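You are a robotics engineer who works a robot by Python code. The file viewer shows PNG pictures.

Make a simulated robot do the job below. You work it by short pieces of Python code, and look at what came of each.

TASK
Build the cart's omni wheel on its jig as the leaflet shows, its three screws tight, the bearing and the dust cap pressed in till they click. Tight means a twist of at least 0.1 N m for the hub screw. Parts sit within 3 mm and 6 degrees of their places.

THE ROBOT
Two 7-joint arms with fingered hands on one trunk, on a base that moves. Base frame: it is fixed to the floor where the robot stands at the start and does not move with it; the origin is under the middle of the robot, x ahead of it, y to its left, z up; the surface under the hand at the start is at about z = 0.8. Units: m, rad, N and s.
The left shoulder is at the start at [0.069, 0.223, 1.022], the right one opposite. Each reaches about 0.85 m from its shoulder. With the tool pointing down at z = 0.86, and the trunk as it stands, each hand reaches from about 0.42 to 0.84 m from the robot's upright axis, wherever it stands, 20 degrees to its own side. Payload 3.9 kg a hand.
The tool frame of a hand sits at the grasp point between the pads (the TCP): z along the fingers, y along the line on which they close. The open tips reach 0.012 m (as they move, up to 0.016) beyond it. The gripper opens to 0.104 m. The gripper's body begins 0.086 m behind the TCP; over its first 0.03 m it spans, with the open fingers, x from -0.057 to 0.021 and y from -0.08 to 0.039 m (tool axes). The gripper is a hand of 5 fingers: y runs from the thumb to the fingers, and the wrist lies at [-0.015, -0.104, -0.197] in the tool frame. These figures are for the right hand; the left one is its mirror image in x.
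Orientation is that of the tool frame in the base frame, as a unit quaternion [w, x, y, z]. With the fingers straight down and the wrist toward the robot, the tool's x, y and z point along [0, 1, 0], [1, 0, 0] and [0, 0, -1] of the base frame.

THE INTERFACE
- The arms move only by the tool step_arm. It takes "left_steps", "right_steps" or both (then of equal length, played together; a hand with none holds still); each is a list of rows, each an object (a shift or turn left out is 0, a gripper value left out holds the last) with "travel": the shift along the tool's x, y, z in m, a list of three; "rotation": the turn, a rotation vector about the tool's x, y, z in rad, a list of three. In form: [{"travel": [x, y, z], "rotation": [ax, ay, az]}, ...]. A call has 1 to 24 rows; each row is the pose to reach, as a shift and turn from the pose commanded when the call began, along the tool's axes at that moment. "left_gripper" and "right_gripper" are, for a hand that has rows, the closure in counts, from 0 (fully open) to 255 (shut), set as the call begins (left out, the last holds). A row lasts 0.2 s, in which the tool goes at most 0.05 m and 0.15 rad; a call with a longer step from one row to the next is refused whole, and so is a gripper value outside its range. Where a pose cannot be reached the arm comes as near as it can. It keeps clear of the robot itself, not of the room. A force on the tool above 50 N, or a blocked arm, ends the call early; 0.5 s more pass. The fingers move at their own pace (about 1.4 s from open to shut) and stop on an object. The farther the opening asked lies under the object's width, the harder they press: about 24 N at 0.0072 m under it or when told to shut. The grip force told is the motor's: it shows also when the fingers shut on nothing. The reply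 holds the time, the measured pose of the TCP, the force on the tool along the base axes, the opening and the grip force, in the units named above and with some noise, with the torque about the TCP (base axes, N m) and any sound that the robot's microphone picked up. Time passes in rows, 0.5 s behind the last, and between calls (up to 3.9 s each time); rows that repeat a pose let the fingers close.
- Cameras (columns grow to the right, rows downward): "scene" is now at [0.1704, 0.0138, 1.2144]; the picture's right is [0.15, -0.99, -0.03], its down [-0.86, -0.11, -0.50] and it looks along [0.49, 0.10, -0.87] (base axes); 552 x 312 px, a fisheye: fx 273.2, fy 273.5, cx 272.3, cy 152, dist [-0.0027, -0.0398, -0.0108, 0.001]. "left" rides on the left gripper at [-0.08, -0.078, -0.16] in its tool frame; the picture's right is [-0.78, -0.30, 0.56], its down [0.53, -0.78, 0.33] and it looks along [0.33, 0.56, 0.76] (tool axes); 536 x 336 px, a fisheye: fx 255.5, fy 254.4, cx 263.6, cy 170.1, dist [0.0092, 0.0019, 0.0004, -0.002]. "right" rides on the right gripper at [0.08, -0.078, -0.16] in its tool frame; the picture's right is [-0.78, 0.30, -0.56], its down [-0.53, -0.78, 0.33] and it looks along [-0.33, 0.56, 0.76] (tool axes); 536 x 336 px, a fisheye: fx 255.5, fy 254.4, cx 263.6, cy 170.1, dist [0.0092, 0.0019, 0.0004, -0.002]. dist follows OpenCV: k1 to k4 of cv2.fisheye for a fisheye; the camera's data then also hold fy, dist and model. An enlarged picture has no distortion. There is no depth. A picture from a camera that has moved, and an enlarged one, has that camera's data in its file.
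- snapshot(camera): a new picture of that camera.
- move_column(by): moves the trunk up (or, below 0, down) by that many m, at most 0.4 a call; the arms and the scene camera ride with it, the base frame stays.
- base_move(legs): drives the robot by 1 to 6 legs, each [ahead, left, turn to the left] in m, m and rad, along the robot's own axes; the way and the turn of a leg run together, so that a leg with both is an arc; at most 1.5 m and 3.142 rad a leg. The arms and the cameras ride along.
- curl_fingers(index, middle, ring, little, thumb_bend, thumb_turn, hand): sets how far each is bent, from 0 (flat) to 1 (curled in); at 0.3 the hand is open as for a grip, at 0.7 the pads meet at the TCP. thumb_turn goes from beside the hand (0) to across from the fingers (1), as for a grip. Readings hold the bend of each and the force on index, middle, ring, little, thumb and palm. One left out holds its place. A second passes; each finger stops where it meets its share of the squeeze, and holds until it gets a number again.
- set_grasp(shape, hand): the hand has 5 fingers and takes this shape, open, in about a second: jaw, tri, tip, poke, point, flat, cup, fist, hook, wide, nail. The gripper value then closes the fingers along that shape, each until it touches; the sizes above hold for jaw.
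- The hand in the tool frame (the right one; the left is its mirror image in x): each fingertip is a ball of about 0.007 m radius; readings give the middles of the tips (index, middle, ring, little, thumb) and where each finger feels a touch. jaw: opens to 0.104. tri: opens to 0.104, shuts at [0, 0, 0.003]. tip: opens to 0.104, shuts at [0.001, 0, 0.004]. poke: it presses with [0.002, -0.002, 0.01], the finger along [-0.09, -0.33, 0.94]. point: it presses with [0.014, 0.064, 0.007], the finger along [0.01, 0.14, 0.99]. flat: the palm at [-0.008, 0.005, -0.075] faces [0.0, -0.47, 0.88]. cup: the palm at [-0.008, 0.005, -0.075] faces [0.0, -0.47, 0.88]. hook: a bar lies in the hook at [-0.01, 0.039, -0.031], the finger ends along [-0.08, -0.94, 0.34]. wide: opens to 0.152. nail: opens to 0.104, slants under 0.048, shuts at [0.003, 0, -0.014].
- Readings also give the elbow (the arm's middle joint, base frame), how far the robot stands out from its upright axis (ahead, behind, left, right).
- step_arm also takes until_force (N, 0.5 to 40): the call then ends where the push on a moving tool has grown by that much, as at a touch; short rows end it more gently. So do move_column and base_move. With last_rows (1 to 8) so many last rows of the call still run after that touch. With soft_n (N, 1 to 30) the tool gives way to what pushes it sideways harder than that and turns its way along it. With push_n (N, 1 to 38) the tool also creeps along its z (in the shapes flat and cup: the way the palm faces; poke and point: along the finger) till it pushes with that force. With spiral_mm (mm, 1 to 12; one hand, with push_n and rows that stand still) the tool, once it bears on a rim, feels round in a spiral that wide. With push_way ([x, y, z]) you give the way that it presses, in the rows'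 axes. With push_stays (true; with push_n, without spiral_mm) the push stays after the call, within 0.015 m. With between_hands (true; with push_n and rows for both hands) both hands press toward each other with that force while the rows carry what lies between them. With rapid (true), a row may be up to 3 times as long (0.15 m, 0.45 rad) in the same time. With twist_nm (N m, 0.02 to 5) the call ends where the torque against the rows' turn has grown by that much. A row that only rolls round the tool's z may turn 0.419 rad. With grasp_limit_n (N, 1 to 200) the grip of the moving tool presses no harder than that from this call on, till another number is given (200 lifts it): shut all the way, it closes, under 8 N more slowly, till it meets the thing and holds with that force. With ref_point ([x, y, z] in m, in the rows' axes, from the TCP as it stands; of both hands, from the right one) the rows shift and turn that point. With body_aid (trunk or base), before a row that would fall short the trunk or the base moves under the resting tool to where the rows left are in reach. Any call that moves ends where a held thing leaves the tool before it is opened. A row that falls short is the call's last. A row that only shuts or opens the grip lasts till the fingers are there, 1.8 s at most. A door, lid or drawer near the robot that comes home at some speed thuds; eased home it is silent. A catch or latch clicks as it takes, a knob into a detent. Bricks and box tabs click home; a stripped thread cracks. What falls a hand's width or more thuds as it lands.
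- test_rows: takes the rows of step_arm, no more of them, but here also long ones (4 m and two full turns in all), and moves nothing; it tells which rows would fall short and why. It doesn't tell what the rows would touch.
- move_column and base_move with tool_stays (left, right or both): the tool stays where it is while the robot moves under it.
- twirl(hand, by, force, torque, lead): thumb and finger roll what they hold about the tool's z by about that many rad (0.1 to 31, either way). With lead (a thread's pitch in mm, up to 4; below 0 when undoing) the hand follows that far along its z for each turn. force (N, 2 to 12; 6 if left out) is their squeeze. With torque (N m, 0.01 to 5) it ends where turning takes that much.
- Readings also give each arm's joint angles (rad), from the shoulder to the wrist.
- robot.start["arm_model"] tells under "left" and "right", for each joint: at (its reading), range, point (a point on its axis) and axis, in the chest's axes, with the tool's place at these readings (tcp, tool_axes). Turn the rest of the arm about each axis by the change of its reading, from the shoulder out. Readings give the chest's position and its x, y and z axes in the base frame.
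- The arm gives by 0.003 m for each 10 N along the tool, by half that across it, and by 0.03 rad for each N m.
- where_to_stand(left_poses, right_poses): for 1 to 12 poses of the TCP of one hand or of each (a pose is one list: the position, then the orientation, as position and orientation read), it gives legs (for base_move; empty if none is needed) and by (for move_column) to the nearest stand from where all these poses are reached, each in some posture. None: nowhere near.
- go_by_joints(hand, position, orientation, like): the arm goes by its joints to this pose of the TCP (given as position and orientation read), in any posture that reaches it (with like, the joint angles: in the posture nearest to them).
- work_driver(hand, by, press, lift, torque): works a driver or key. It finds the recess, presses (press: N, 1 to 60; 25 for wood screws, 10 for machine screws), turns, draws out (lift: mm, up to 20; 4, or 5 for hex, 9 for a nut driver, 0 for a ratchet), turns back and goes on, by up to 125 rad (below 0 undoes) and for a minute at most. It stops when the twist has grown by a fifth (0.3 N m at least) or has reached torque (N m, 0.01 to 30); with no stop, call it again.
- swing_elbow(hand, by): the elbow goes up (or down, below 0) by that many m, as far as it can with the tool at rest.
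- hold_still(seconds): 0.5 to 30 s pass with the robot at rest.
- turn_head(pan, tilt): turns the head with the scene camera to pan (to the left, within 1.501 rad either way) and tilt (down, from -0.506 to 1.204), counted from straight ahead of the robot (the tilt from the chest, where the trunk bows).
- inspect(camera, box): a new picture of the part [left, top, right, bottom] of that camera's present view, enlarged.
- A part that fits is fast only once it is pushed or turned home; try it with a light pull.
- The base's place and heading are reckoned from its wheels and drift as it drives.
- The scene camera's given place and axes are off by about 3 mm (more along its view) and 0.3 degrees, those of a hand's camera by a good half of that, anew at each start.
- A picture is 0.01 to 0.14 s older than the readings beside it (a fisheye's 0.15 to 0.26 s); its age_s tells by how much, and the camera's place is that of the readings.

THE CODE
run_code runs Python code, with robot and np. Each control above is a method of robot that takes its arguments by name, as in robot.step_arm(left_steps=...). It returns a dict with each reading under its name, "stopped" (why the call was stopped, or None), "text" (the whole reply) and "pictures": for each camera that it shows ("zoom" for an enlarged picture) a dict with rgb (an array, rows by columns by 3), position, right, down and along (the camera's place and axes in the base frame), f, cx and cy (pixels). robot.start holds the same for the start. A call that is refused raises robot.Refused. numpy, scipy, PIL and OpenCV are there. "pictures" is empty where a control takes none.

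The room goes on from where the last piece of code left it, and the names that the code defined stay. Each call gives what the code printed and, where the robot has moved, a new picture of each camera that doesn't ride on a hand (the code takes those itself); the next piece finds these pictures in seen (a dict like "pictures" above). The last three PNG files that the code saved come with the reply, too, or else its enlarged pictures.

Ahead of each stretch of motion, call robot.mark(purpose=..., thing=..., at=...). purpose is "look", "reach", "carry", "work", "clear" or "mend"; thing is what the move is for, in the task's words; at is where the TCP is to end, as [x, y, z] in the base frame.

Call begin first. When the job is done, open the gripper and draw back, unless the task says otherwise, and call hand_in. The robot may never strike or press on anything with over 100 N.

Request:
begin()

```text
The code runs in /workdir/runs/start0.
clock: 0.0
left_position: [0.3731, 0.3144, 1.0986]
left_orientation: [0.0, 0.707, 0.707, -0.001]
left_ft_force: [-0.5, -1.1, -0.1]
left_torque: [0.02, -0.04, 0.03]
left_grip_width: 0.1039
left_finger_force: 0.0
left_shape: jaw
left_bend: [0.3, 0.3, 0.3, 0.3, 0.3, 0.97]
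left_finger forces: [0.0, 0.0, 0.0, 0.0, 0.1, 0.0]
left_fingertips: [[-0.0064, 0.0575, 0.0027], [0.0108, 0.059, 0.0038], [0.0275, 0.0603, 0.0001], [0.0428, 0.057, -0.0189], [-0.0004, -0.059, 0.0019]]
left_joint angles: [2.107, 1.19, -0.834, 2.072, 1.682, -2.012, 0.862]
left_elbow: [0.1906, 0.523, 1.0785]
right_position: [0.4375, -0.0147, 1.0838]
right_orientation: [0.0, 0.707, 0.708, -0.001]
right_ft_force: [-0.4, 0.0, 0.0]
right_torque: [-0.02, 0.02, -0.01]
right_grip_width: 0.1037
right_finger_force: 0.1
right_shape: jaw
right_bend: [0.3, 0.3, 0.3, 0.3, 0.3, 0.97]
right_finger forces: [0.1, 0.1, 0.0, 0.1, 0.0, 0.0]
right_fingertips: [[0.0062, 0.0577, 0.0036], [-0.0112, 0.0595, 0.0034], [-0.0282, 0.0582, -0.0002], [-0.043, 0.0567, -0.019], [0.0003, -0.0596, 0.0016]]
right_joint angles: [2.159, 0.297, -1.101, 1.833, -1.733, 2.004, -1.7]
right_elbow: [0.3643, -0.302, 1.1505]
trunk travel left (down, up): [-0.15, 0.241]
robot x, y, heading: [-0.001, -0.0029, 0.002]
stands out: [0.513, 0.432, 0.6, 0.368]
chest position: [0.0304, 0.0014, 1.0295]
chest axes: [[0.9783, -0.0003, -0.2073], [0.0, 1.0, -0.0015], [0.2073, 0.0015, 0.9783]]
head pan, tilt: [0.154, 0.841]
at 0 s; pictures: scene
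```

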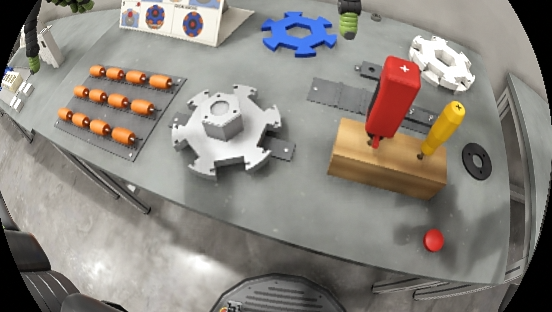

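```python
print(robot.start.keys())
p=robot.start['pictures']['scene']
print({k:v for k,v in p.items() if k!='rgb'})
print(robot.start['arm_model'])
from PIL import Image
import cv2
def save(pic,name,s=1):
    im=Image.fromarray(pic['rgb'] if isinstance(pic,dict) else pic)
    if s!=1: im=im.resize((int(im.width*s),int(im.height*s)),Image.LANCZOS)
    im.save(name)
r=robot.inspect(camera='scene',box=[100,0,260,70])
print(r['text'])
z=r['pictures']['zoom'];print(z['rgb'].shape,{k:v for k,v in z.items() if k!='rgb'})
save(z,'a.png')
save(p,'b.png',3)
```

```text
dict_keys(['stopped', 'text', 'clock', 'left_position', 'left_orientation', 'left_ft_force', 'left_torque', 'left_grip_width', 'left_finger_force', 'left_shape', 'left_bend', 'left_finger forces', 'left_fingertips', 'left_joint angles', 'left_elbow', 'right_position', 'right_orientation', 'right_ft_force', 'right_torque', 'right_grip_width', 'right_finger_force', 'right_shape', 'right_bend', 'right_finger forces', 'right_fingertips', 'right_joint angles', 'right_elbow', 'trunk travel left (down, up)', 'robot x, y, heading', 'stands out', 'chest position', 'chest axes', 'head pan, tilt', 'pictures', 'arm_model'])
{'position': array([0.1704, 0.0138, 1.2144]), 'right': array([ 0.1494, -0.9883, -0.0302]), 'down': array([-0.8585, -0.1145, -0.4998]), 'along': array([ 0.4905,  0.1006, -0.8656]), 'f': 273.2, 'cx': 272.3, 'cy': 152.0, 'fy': 273.5, 'dist': array([-0.0027, -0.0398, -0.0108,  0.001 ]), 'model': 'fisheye', 'age_s': 0.202}
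{'left': {'at': [2.10644, 1.19119, -0.83444, 2.07205, 1.68302, -2.01184, 0.86272], 'range': [[-1.15192, 2.96706], [-0.40143, 2.56563], [-2.56563, 2.56563], [0.03491, 2.51327], [-2.86234, 2.86234], [-2.00713, 2.00713], [-3.00197, 3.00197]], 'point': [[0.0382, 0.152, 0.0006], [0.0382, 0.2215, 0.0007], [0.0694, 0.3128, 0.0195], [0.1473, 0.5202, 0.0818], [0.1615, 0.4673, 0.164], [0.1748, 0.3258, 0.3127], [0.2163, 0.3259, 0.2766]], 'axis': [[0.0003, -1.0, -0.0015], [-0.5117, -0.0014, 0.8592], [-0.3181, -0.9286, -0.191], [0.9151, -0.2481, -0.3177], [-0.0643, 0.6881, -0.7227], [-0.498, -0.6497, -0.5743], [-0.7546, -0.0017, 0.6562]], 'slides': [False, False, False, False, False, False, False], 'tcp': [0.3179, 0.3112, 0.1414], 'tool_axes': [[-0.0007, 1.0, 0.0018], [0.9782, 0.0003, 0.2077], [0.2077, 0.0019, -0.9782]]}, 'right': {'at': [2.15932, 0.29601, -1.10183, 1.83329, -1.73241, 2.00434, -1.7003], 'range': [[-1.15192, 2.96706], [-0.40143, 2.56563], [-2.56563, 2.56563], [0.03491, 2.51327], [-2.86234, 2.86234], [-2.00713, 2.00713], [-3.00197, 3.00197]], 'point': [[0.0383, -0.1551, 0.0001], [0.0383, -0.2246, 0.0], [0.1164, -0.2533, 0.0523], [0.298, -0.3033, 0.1847], [0.2899, -0.2175, 0.2331], [0.2404, -0.0326, 0.3083], [0.2819, -0.0325, 0.2722]], 'axis': [[0.0003, -1.0, -0.0015], [0.5565, 0.0014, -0.8309], [0.7948, -0.2923, 0.5319], [-0.6058, -0.4335, 0.6671], [-0.2406, 0.8991, 0.3658], [-0.651, 0.13, -0.7478], [0.7544, 0.0017, -0.6565]], 'slides': [False, False, False, False, False, False, False], 'tcp': [0.3835, -0.0172, 0.137], 'tool_axes': [[-0.0007, 1.0, 0.0018], [0.9783, 0.0003, 0.2074], [0.2074, 0.0019, -0.9783]]}}
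2.42 times; it has an f, cx and cy of its own
(552, 552, 3) {'position': array([0.1704, 0.0138, 1.2144]), 'right': array([ 0.1494, -0.9883, -0.0302]), 'down': array([-0.8585, -0.1145, -0.4998]), 'along': array([ 0.4905,  0.1006, -0.8656]), 'f': 661.4, 'cx': 582.5, 'cy': 635.0, 'age_s': 0.202}
at 0 s; pictures: a.png, b.png
```

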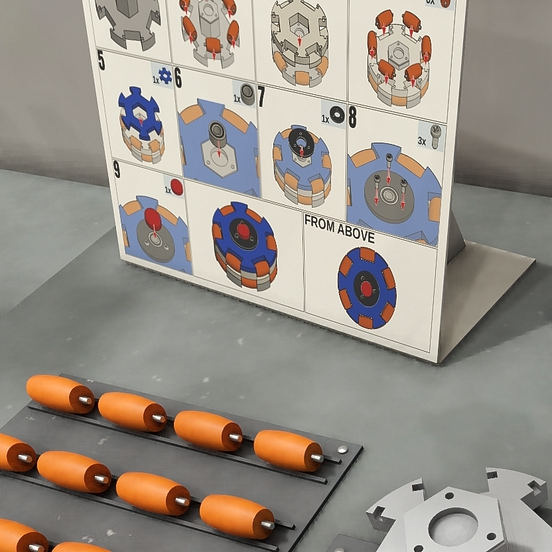

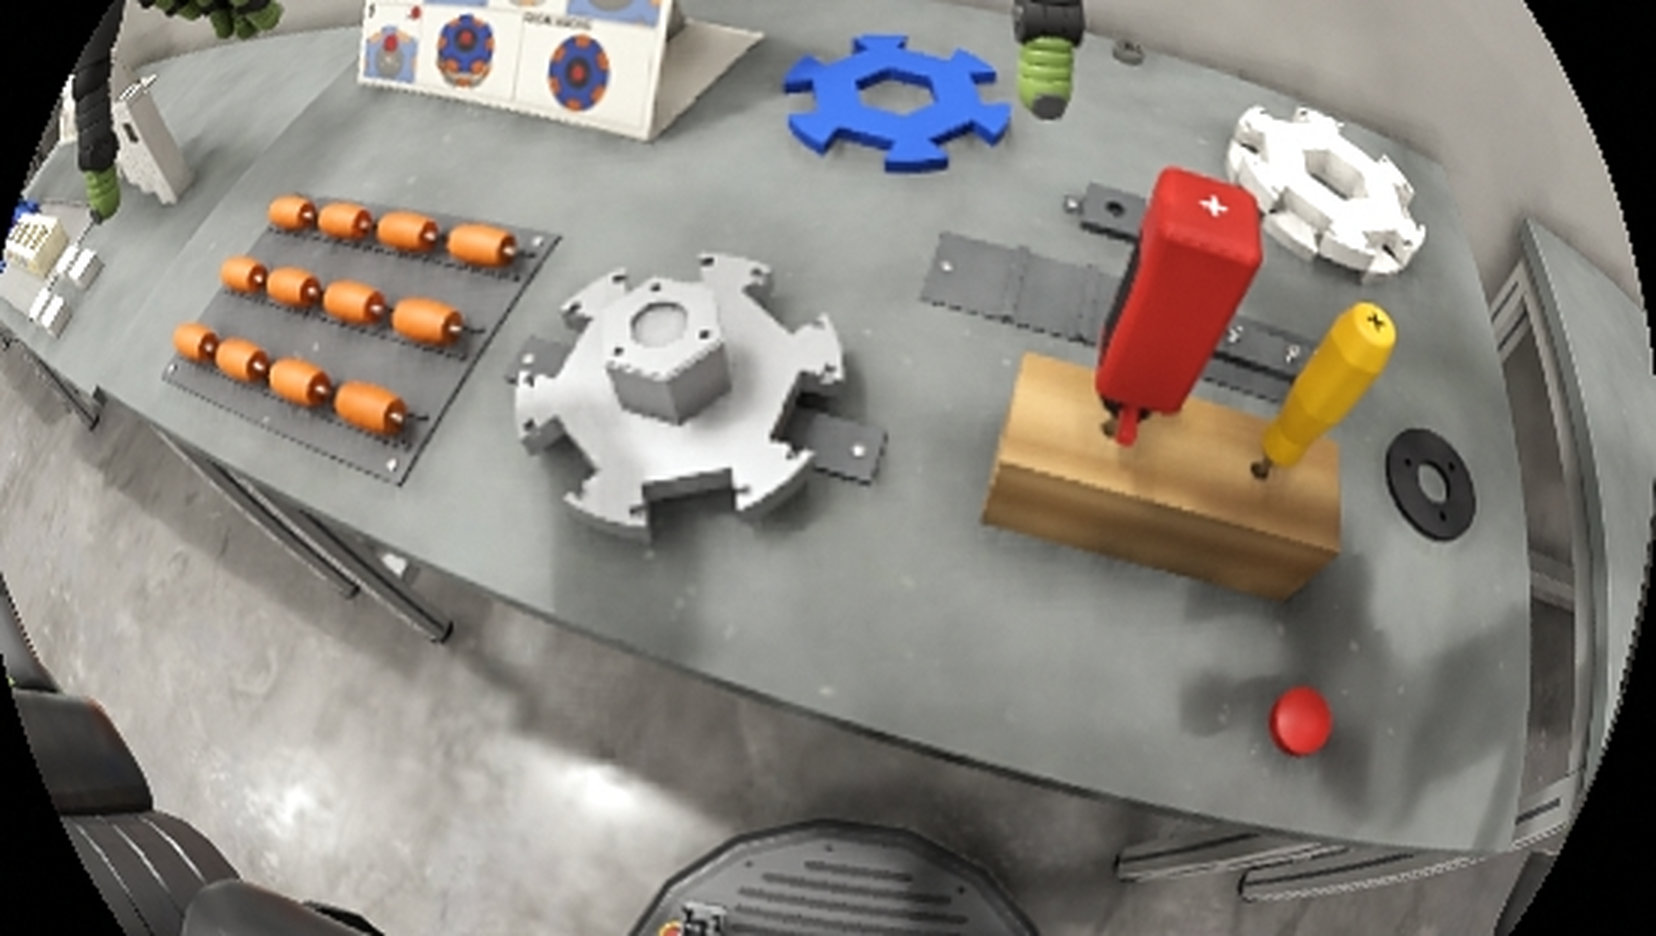

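```python
try:
    r=robot.inspect(camera='scene',box=[130,-60,230,30]); save(r['pictures']['zoom'],'a.png',2)
except Exception as e: print(e)
L=robot.snapshot(camera='left'); R=robot.snapshot(camera='right')
print(L['text'])
save(L['pictures']['left'],'b.png',2); save(R['pictures']['right'],'c.png',2)
```

```text
-60 is not a number from 0 to 312
taken
at 0 s; pictures: b.png, c.png
```

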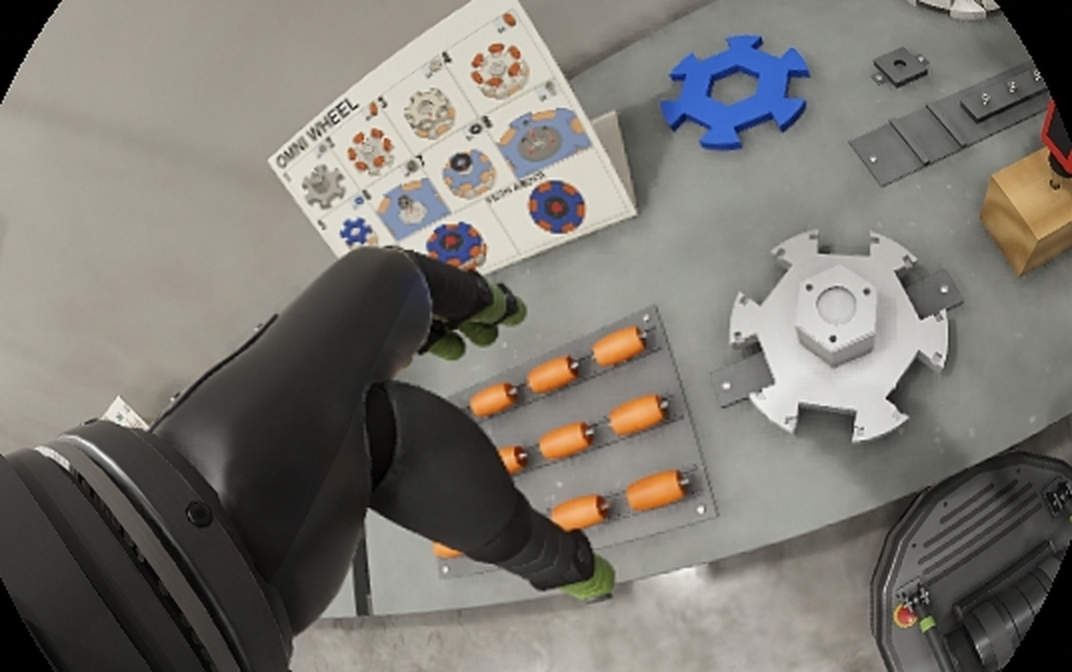

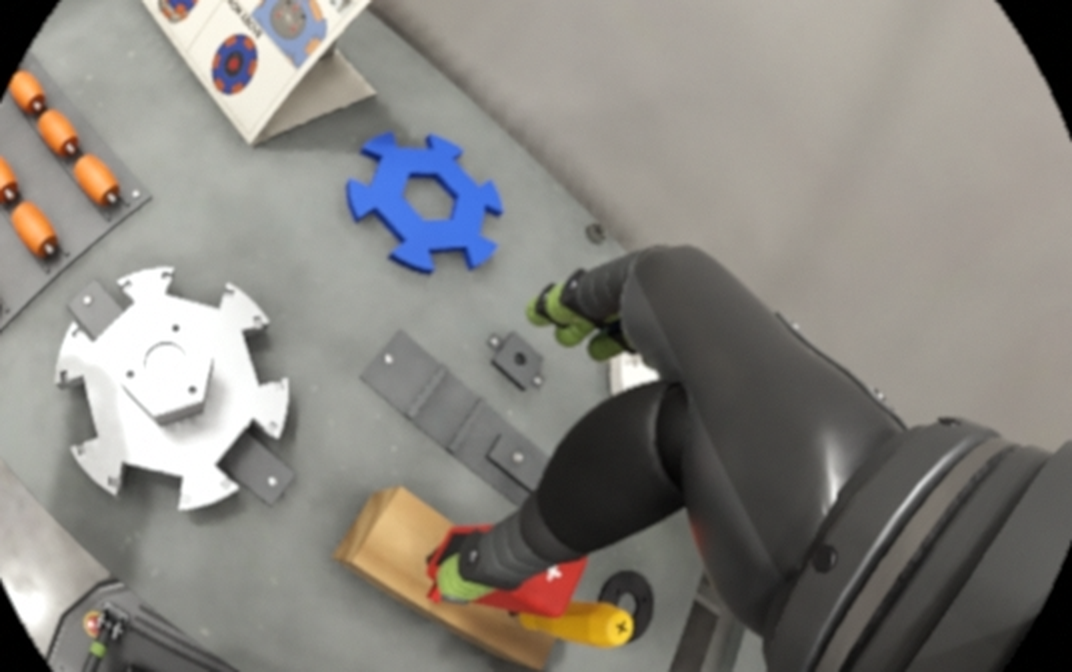

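```python
def zoom(cam,box,name=None,s=1):
    r=robot.inspect(camera=cam,box=[int(round(b)) for b in box]); z=r['pictures']['zoom']
    if name: save(z,name,s)
    return z
zoom('left',[130,45,210,125],'a.png',2)
zoom('left',[195,0,295,100],'b.png',2)
zoom('scene',[120,0,200,45],'c.png',2)
```

```text
at 0 s; pictures: a.png, b.png, c.png
```

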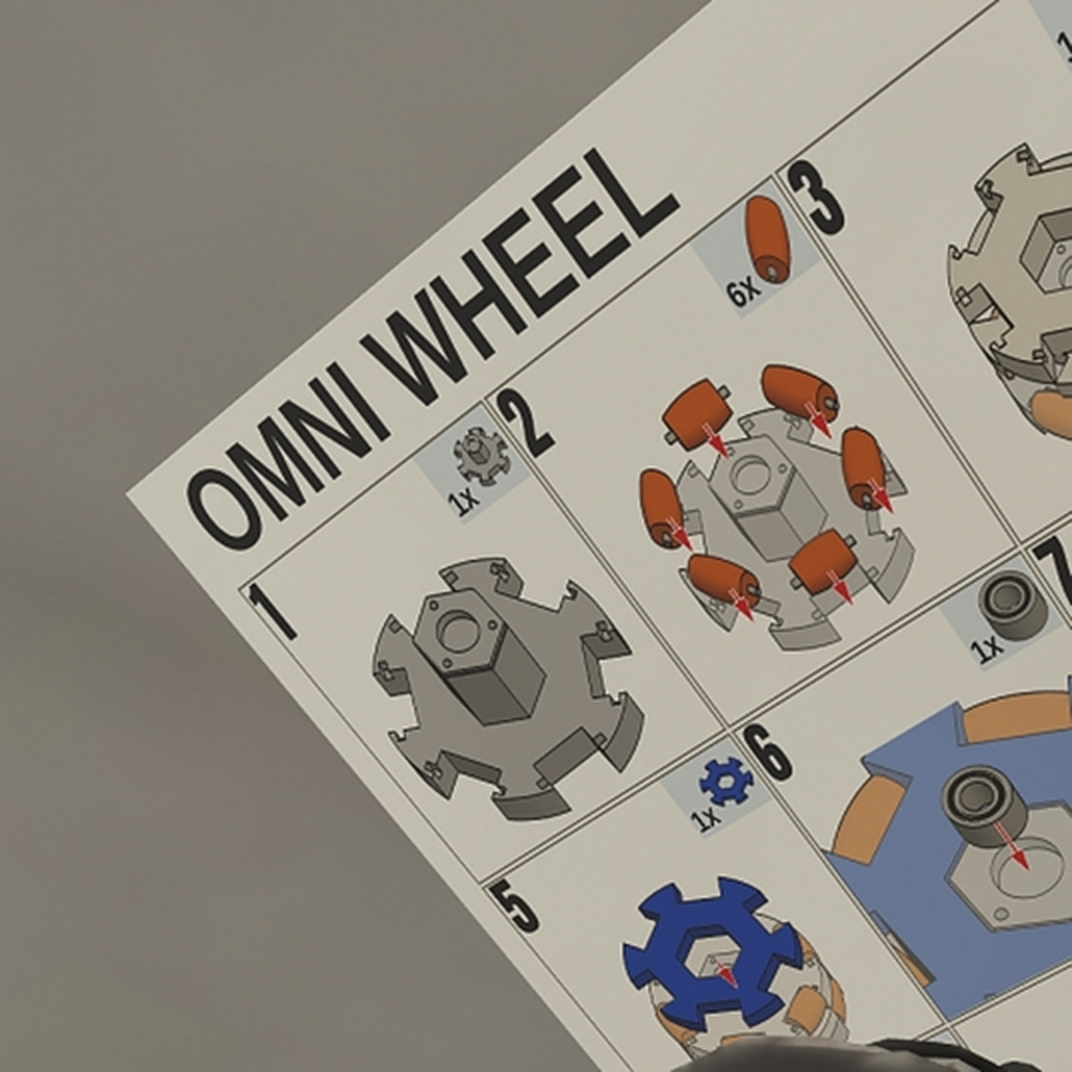

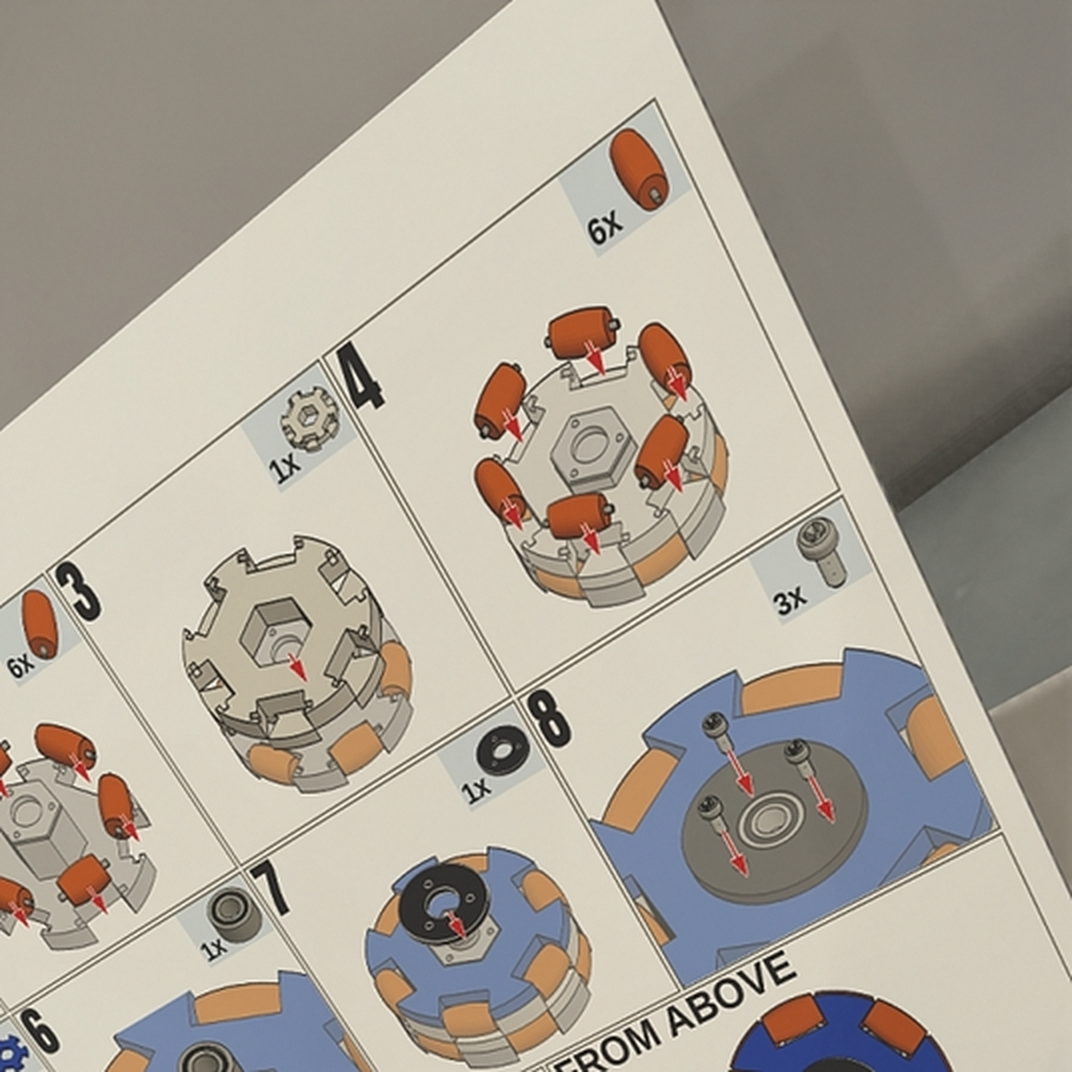

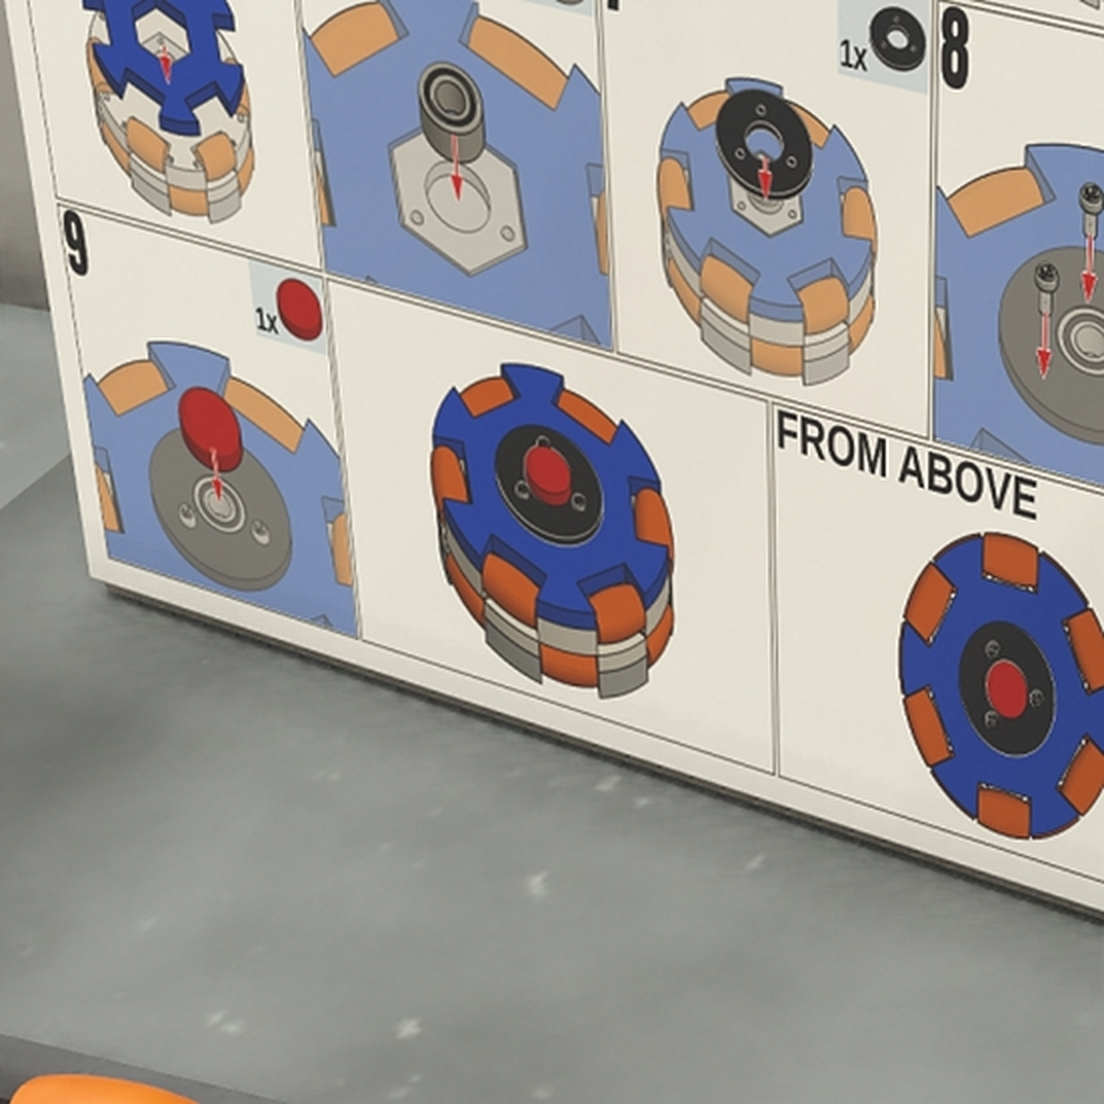

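```python
zoom('scene',[165,65,305,195],'a.png',2)
zoom('scene',[400,20,490,110],'b.png',2)
zoom('scene',[330,40,480,190],'c.png',2)
```

```text
at 0 s; pictures: a.png, b.png, c.png
```

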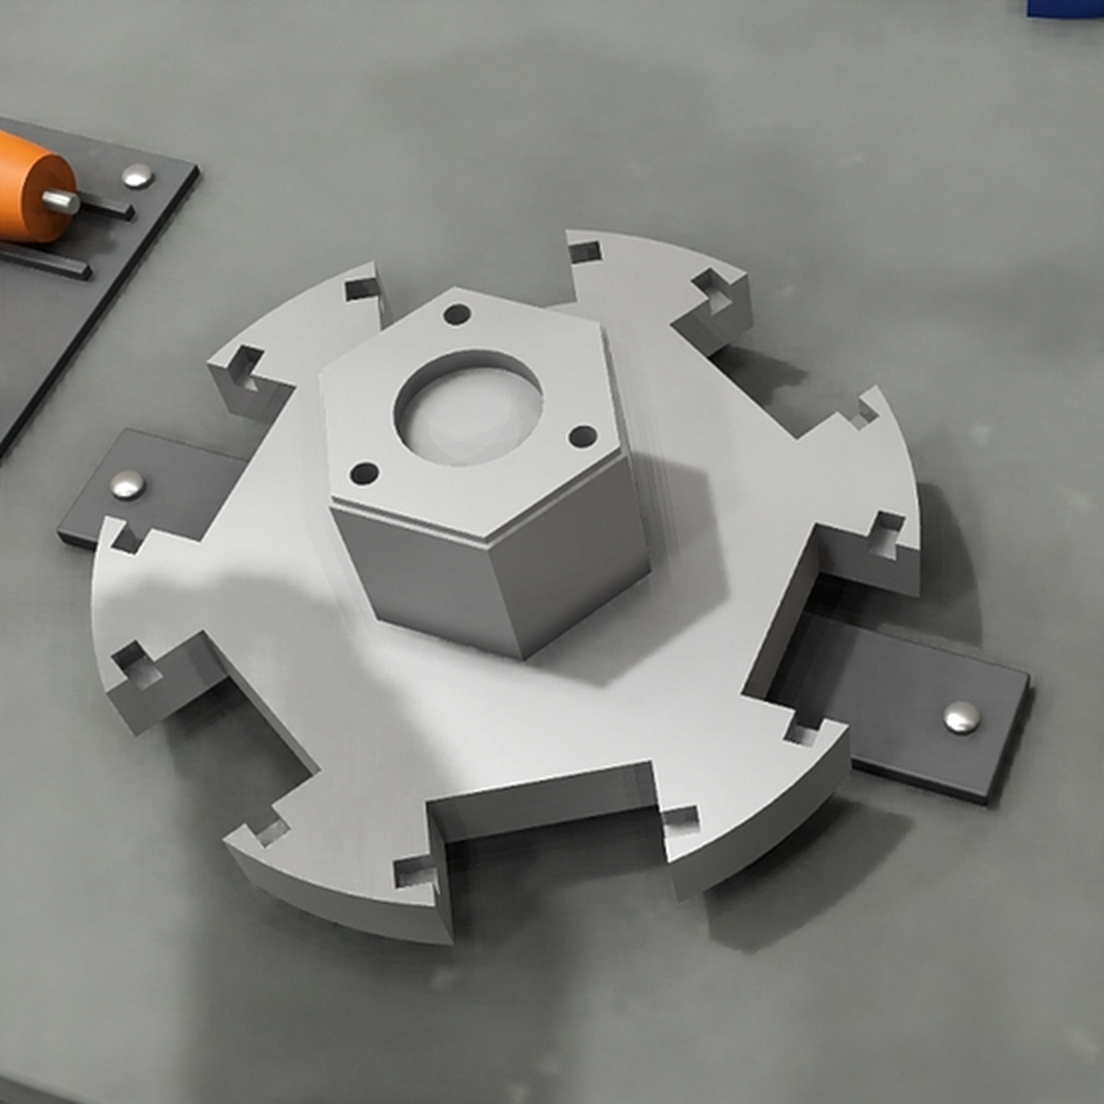

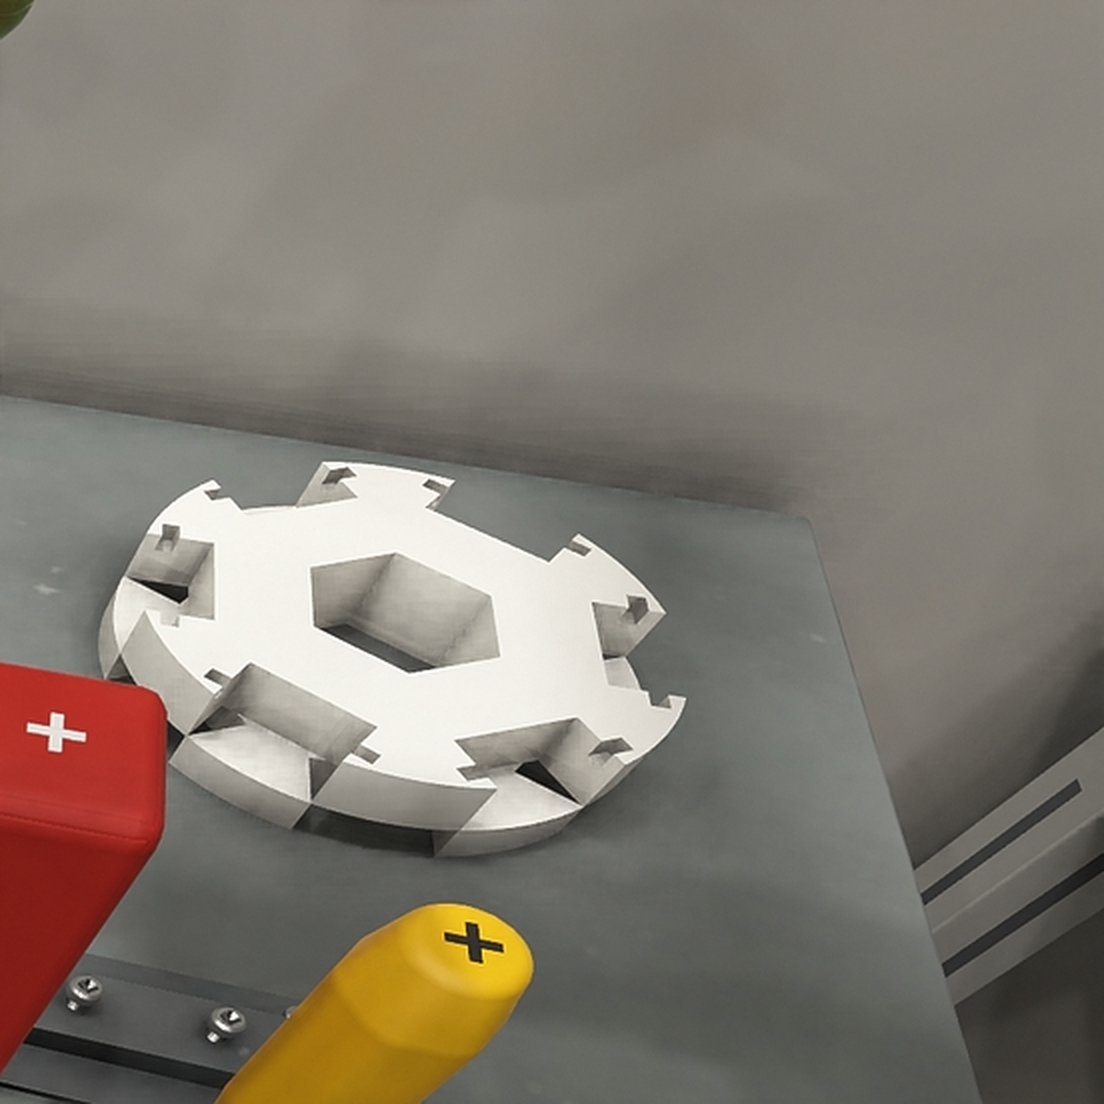

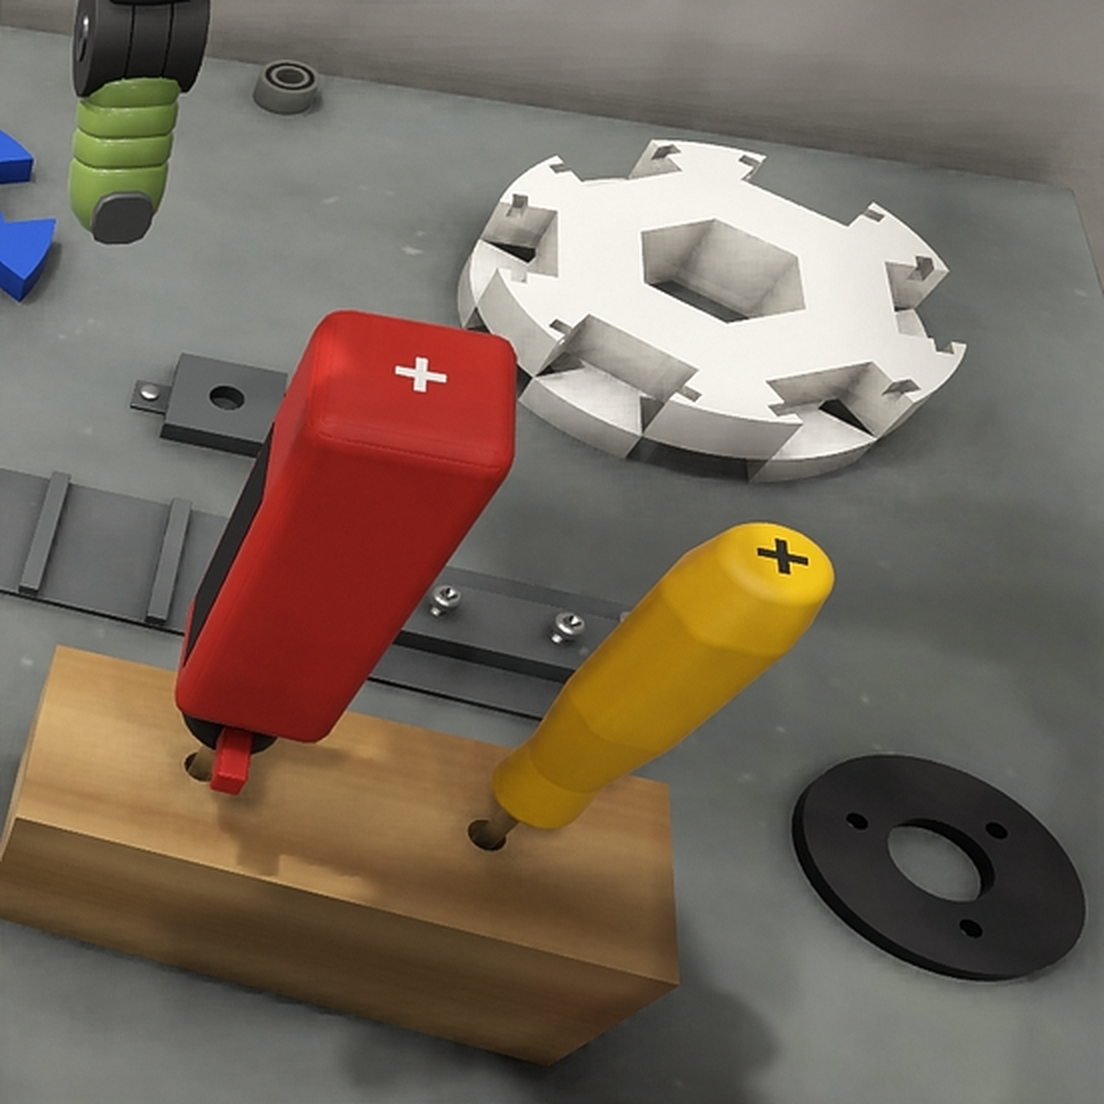

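```python
zoom('scene',[350,0,400,45],'a.png',2)
zoom('scene',[450,130,505,190],'b.png',2)
zoom('scene',[410,215,460,265],'c.png',2)
```

```text
at 0 s; pictures: a.png, b.png, c.png
```

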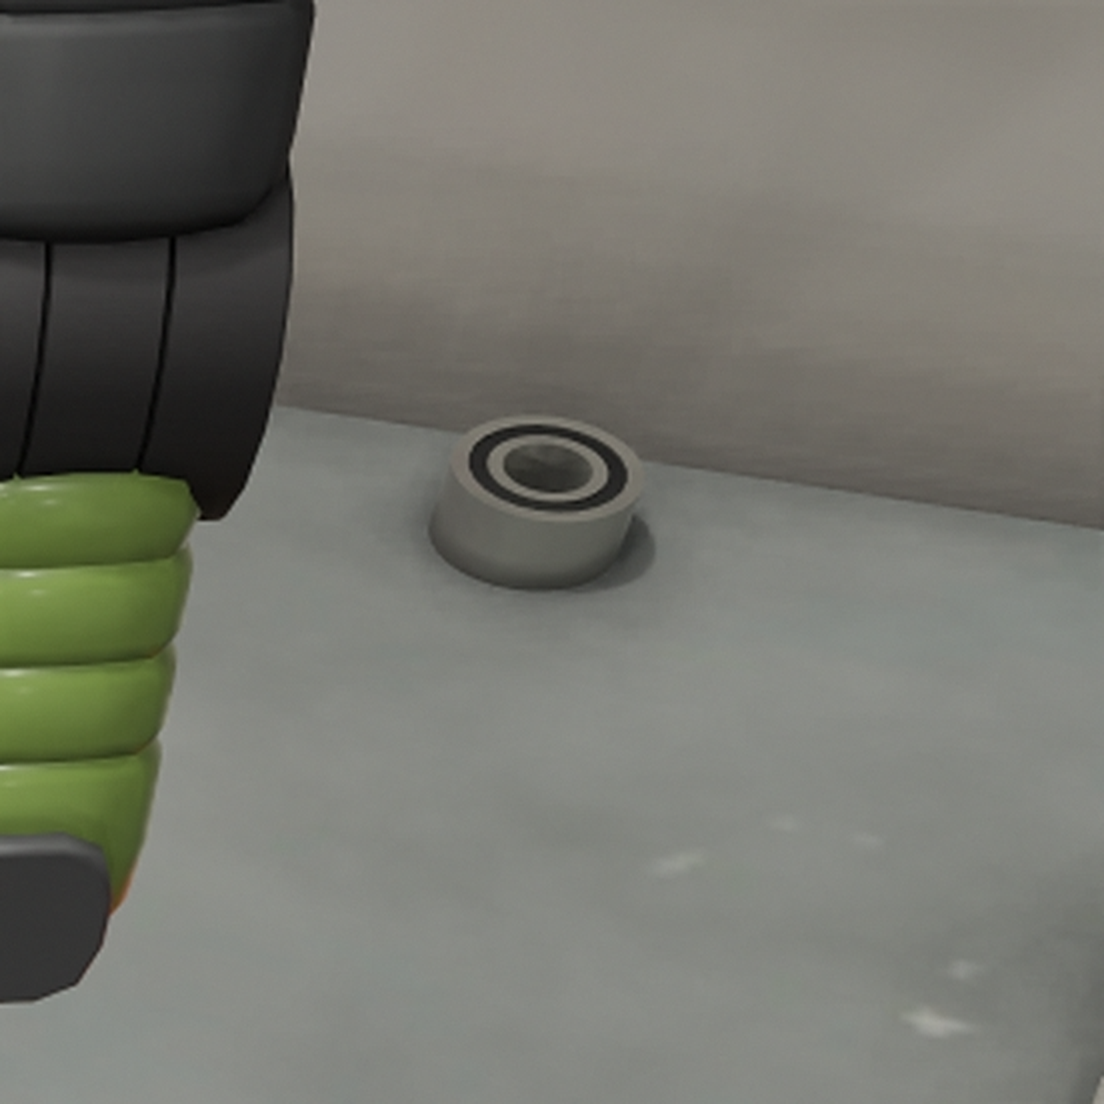

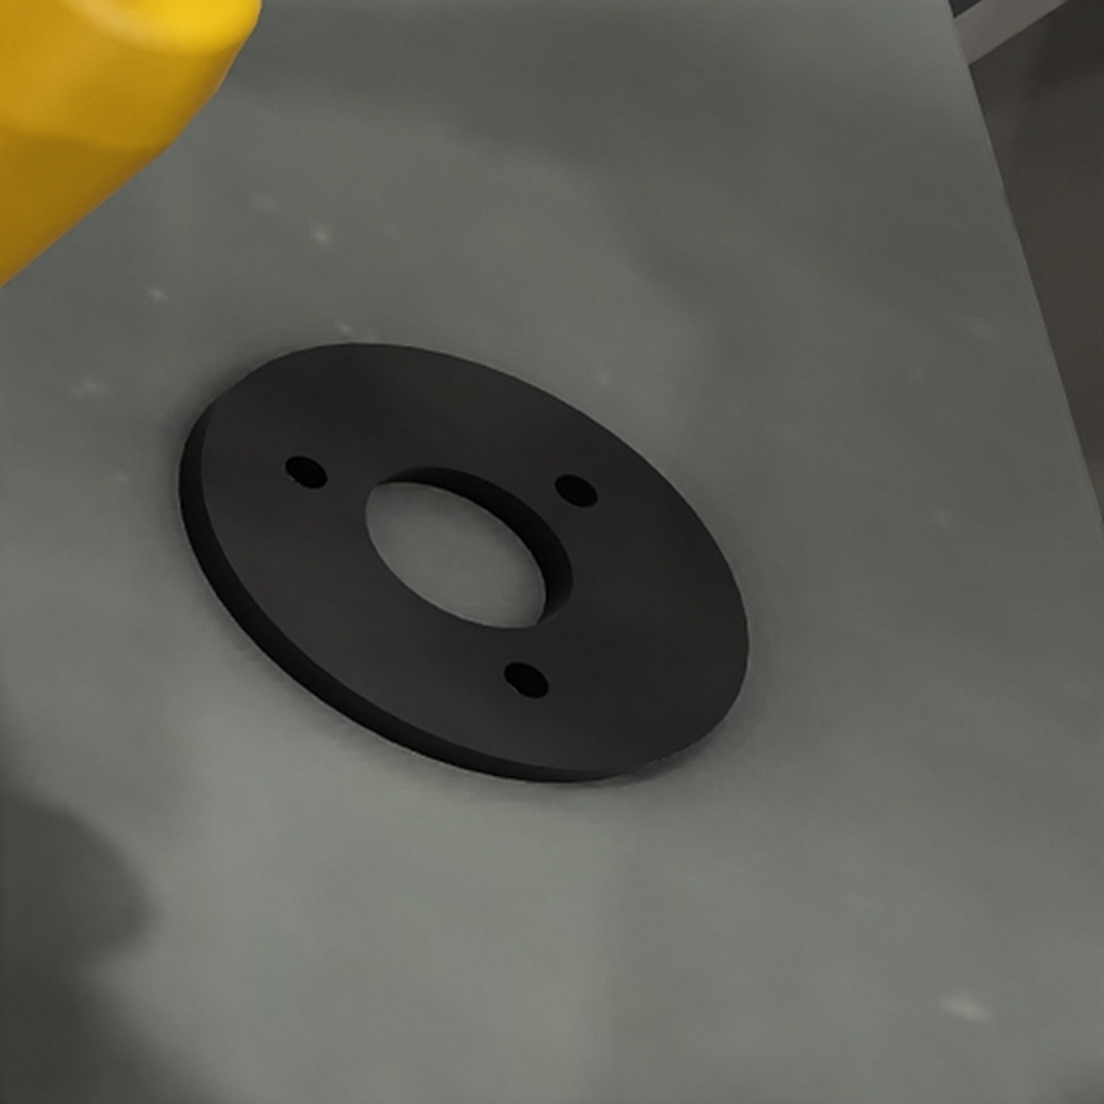

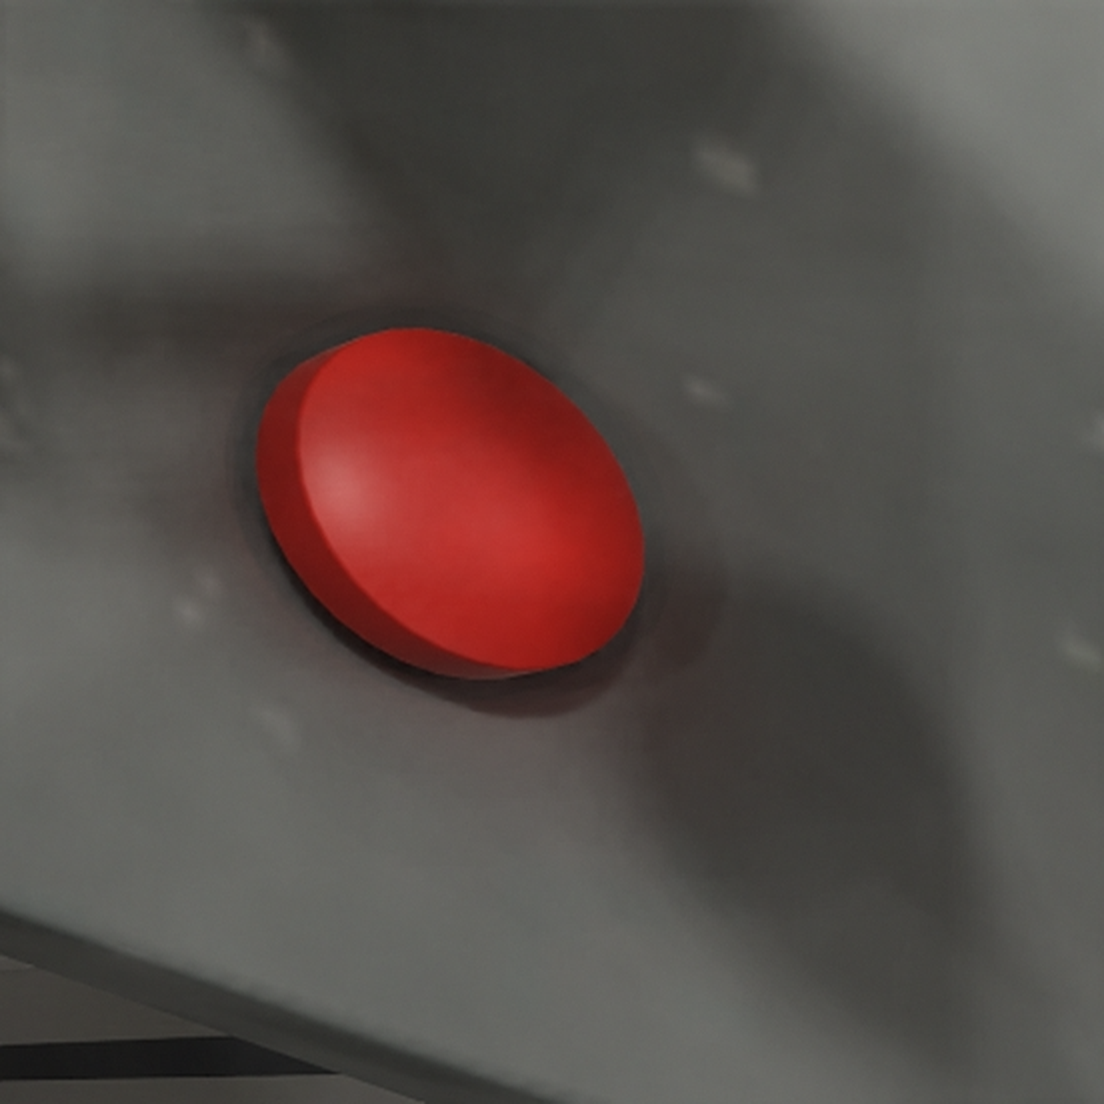

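```python
import numpy as np, cv2
from scipy.spatial.transform import Rotation as Rot
from scipy.optimize import least_squares
np.set_printoptions(precision=4,suppress=True,linewidth=160)
def camR(p):
    M=np.array([p['right'],p['down'],p['along']],float)
    u,s,vt=np.linalg.svd(M); return u@vt
def ray(p,u,v):
    x=(u-p['cx'])/p['f']; y=(v-p['cy'])/p.get('fy',p['f'])
    if p.get('model')=='fisheye':
        td=np.hypot(x,y); t=td; k=p['dist']
        for i in range(20):
            t=t-(t*(1+k[0]*t**2+k[1]*t**4+k[2]*t**6+k[3]*t**8)-td)/(1+3*k[0]*t**2+5*k[1]*t**4+7*k[2]*t**6+9*k[3]*t**8)
        d=np.array([np.sin(t)*x/max(td,1e-9),np.sin(t)*y/max(td,1e-9),np.cos(t)])
    else: d=np.array([x,y,1.]); d/=np.linalg.norm(d)
    return camR(p).T@d
def proj(p,X):
    X=np.atleast_2d(np.asarray(X,float)); c=(X-p['position'])@camR(p).T
    if p.get('model')=='fisheye':
        r=np.hypot(c[:,0],c[:,1]); t=np.arctan2(r,c[:,2]); k=p['dist']
        td=t*(1+k[0]*t**2+k[1]*t**4+k[2]*t**6+k[3]*t**8)
        x=c[:,0]/np.maximum(r,1e-9)*td; y=c[:,1]/np.maximum(r,1e-9)*td
    else: x=c[:,0]/c[:,2]; y=c[:,1]/c[:,2]
    return np.stack([x*p['f']+p['cx'],y*p.get('fy',p['f'])+p['cy']],1)
def onz(p,u,v,z):
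    d=ray(p,u,v); o=np.array(p['position']); return o+d*(z-o[2])/d[2]
def tri(obs):
    A=np.zeros((3,3)); b=np.zeros(3)
    for p,u,v in obs:
        d=ray(p,u,v); M=np.eye(3)-np.outer(d,d); A+=M; b+=M@p['position']
    X=np.linalg.solve(A,b)
    return X,[np.linalg.norm(np.cross(X-p['position'],ray(p,u,v)))*1000 for p,u,v in obs]
hs=zoom('scene',[165,65,305,195],'a.png',2)
hl=zoom('left',[355,105,485,230],'b.png',2)
hr=zoom('right',[20,125,155,260],'c.png',2)
for h in (hs,hl,hr): print({k:v for k,v in h.items() if k!='rgb'})
```

```text
{'position': array([0.1704, 0.0138, 1.2144]), 'right': array([ 0.1494, -0.9883, -0.0302]), 'down': array([-0.8585, -0.1145, -0.4998]), 'along': array([ 0.4905,  0.1006, -0.8656]), 'f': 991.5, 'cx': 428.2, 'cy': 366.1, 'age_s': 0.202}
{'position': array([0.2961, 0.2346, 1.2603]), 'right': array([-0.297 , -0.7765, -0.5557]), 'down': array([-0.7759,  0.5354, -0.3336]), 'along': array([ 0.5566,  0.332 , -0.7616]), 'f': 648.6, 'cx': -242.3, 'cy': 277.5, 'age_s': 0.223}
{'position': array([0.36  , 0.0661, 1.2422]), 'right': array([ 0.2968, -0.7752,  0.5576]), 'down': array([-0.7774, -0.5353, -0.3304]), 'along': array([ 0.5546, -0.3355, -0.7615]), 'f': 520.3, 'cx': 771.6, 'cy': 192.9, 'age_s': 0.169}
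at 0 s; pictures: a.png, b.png, c.png
```

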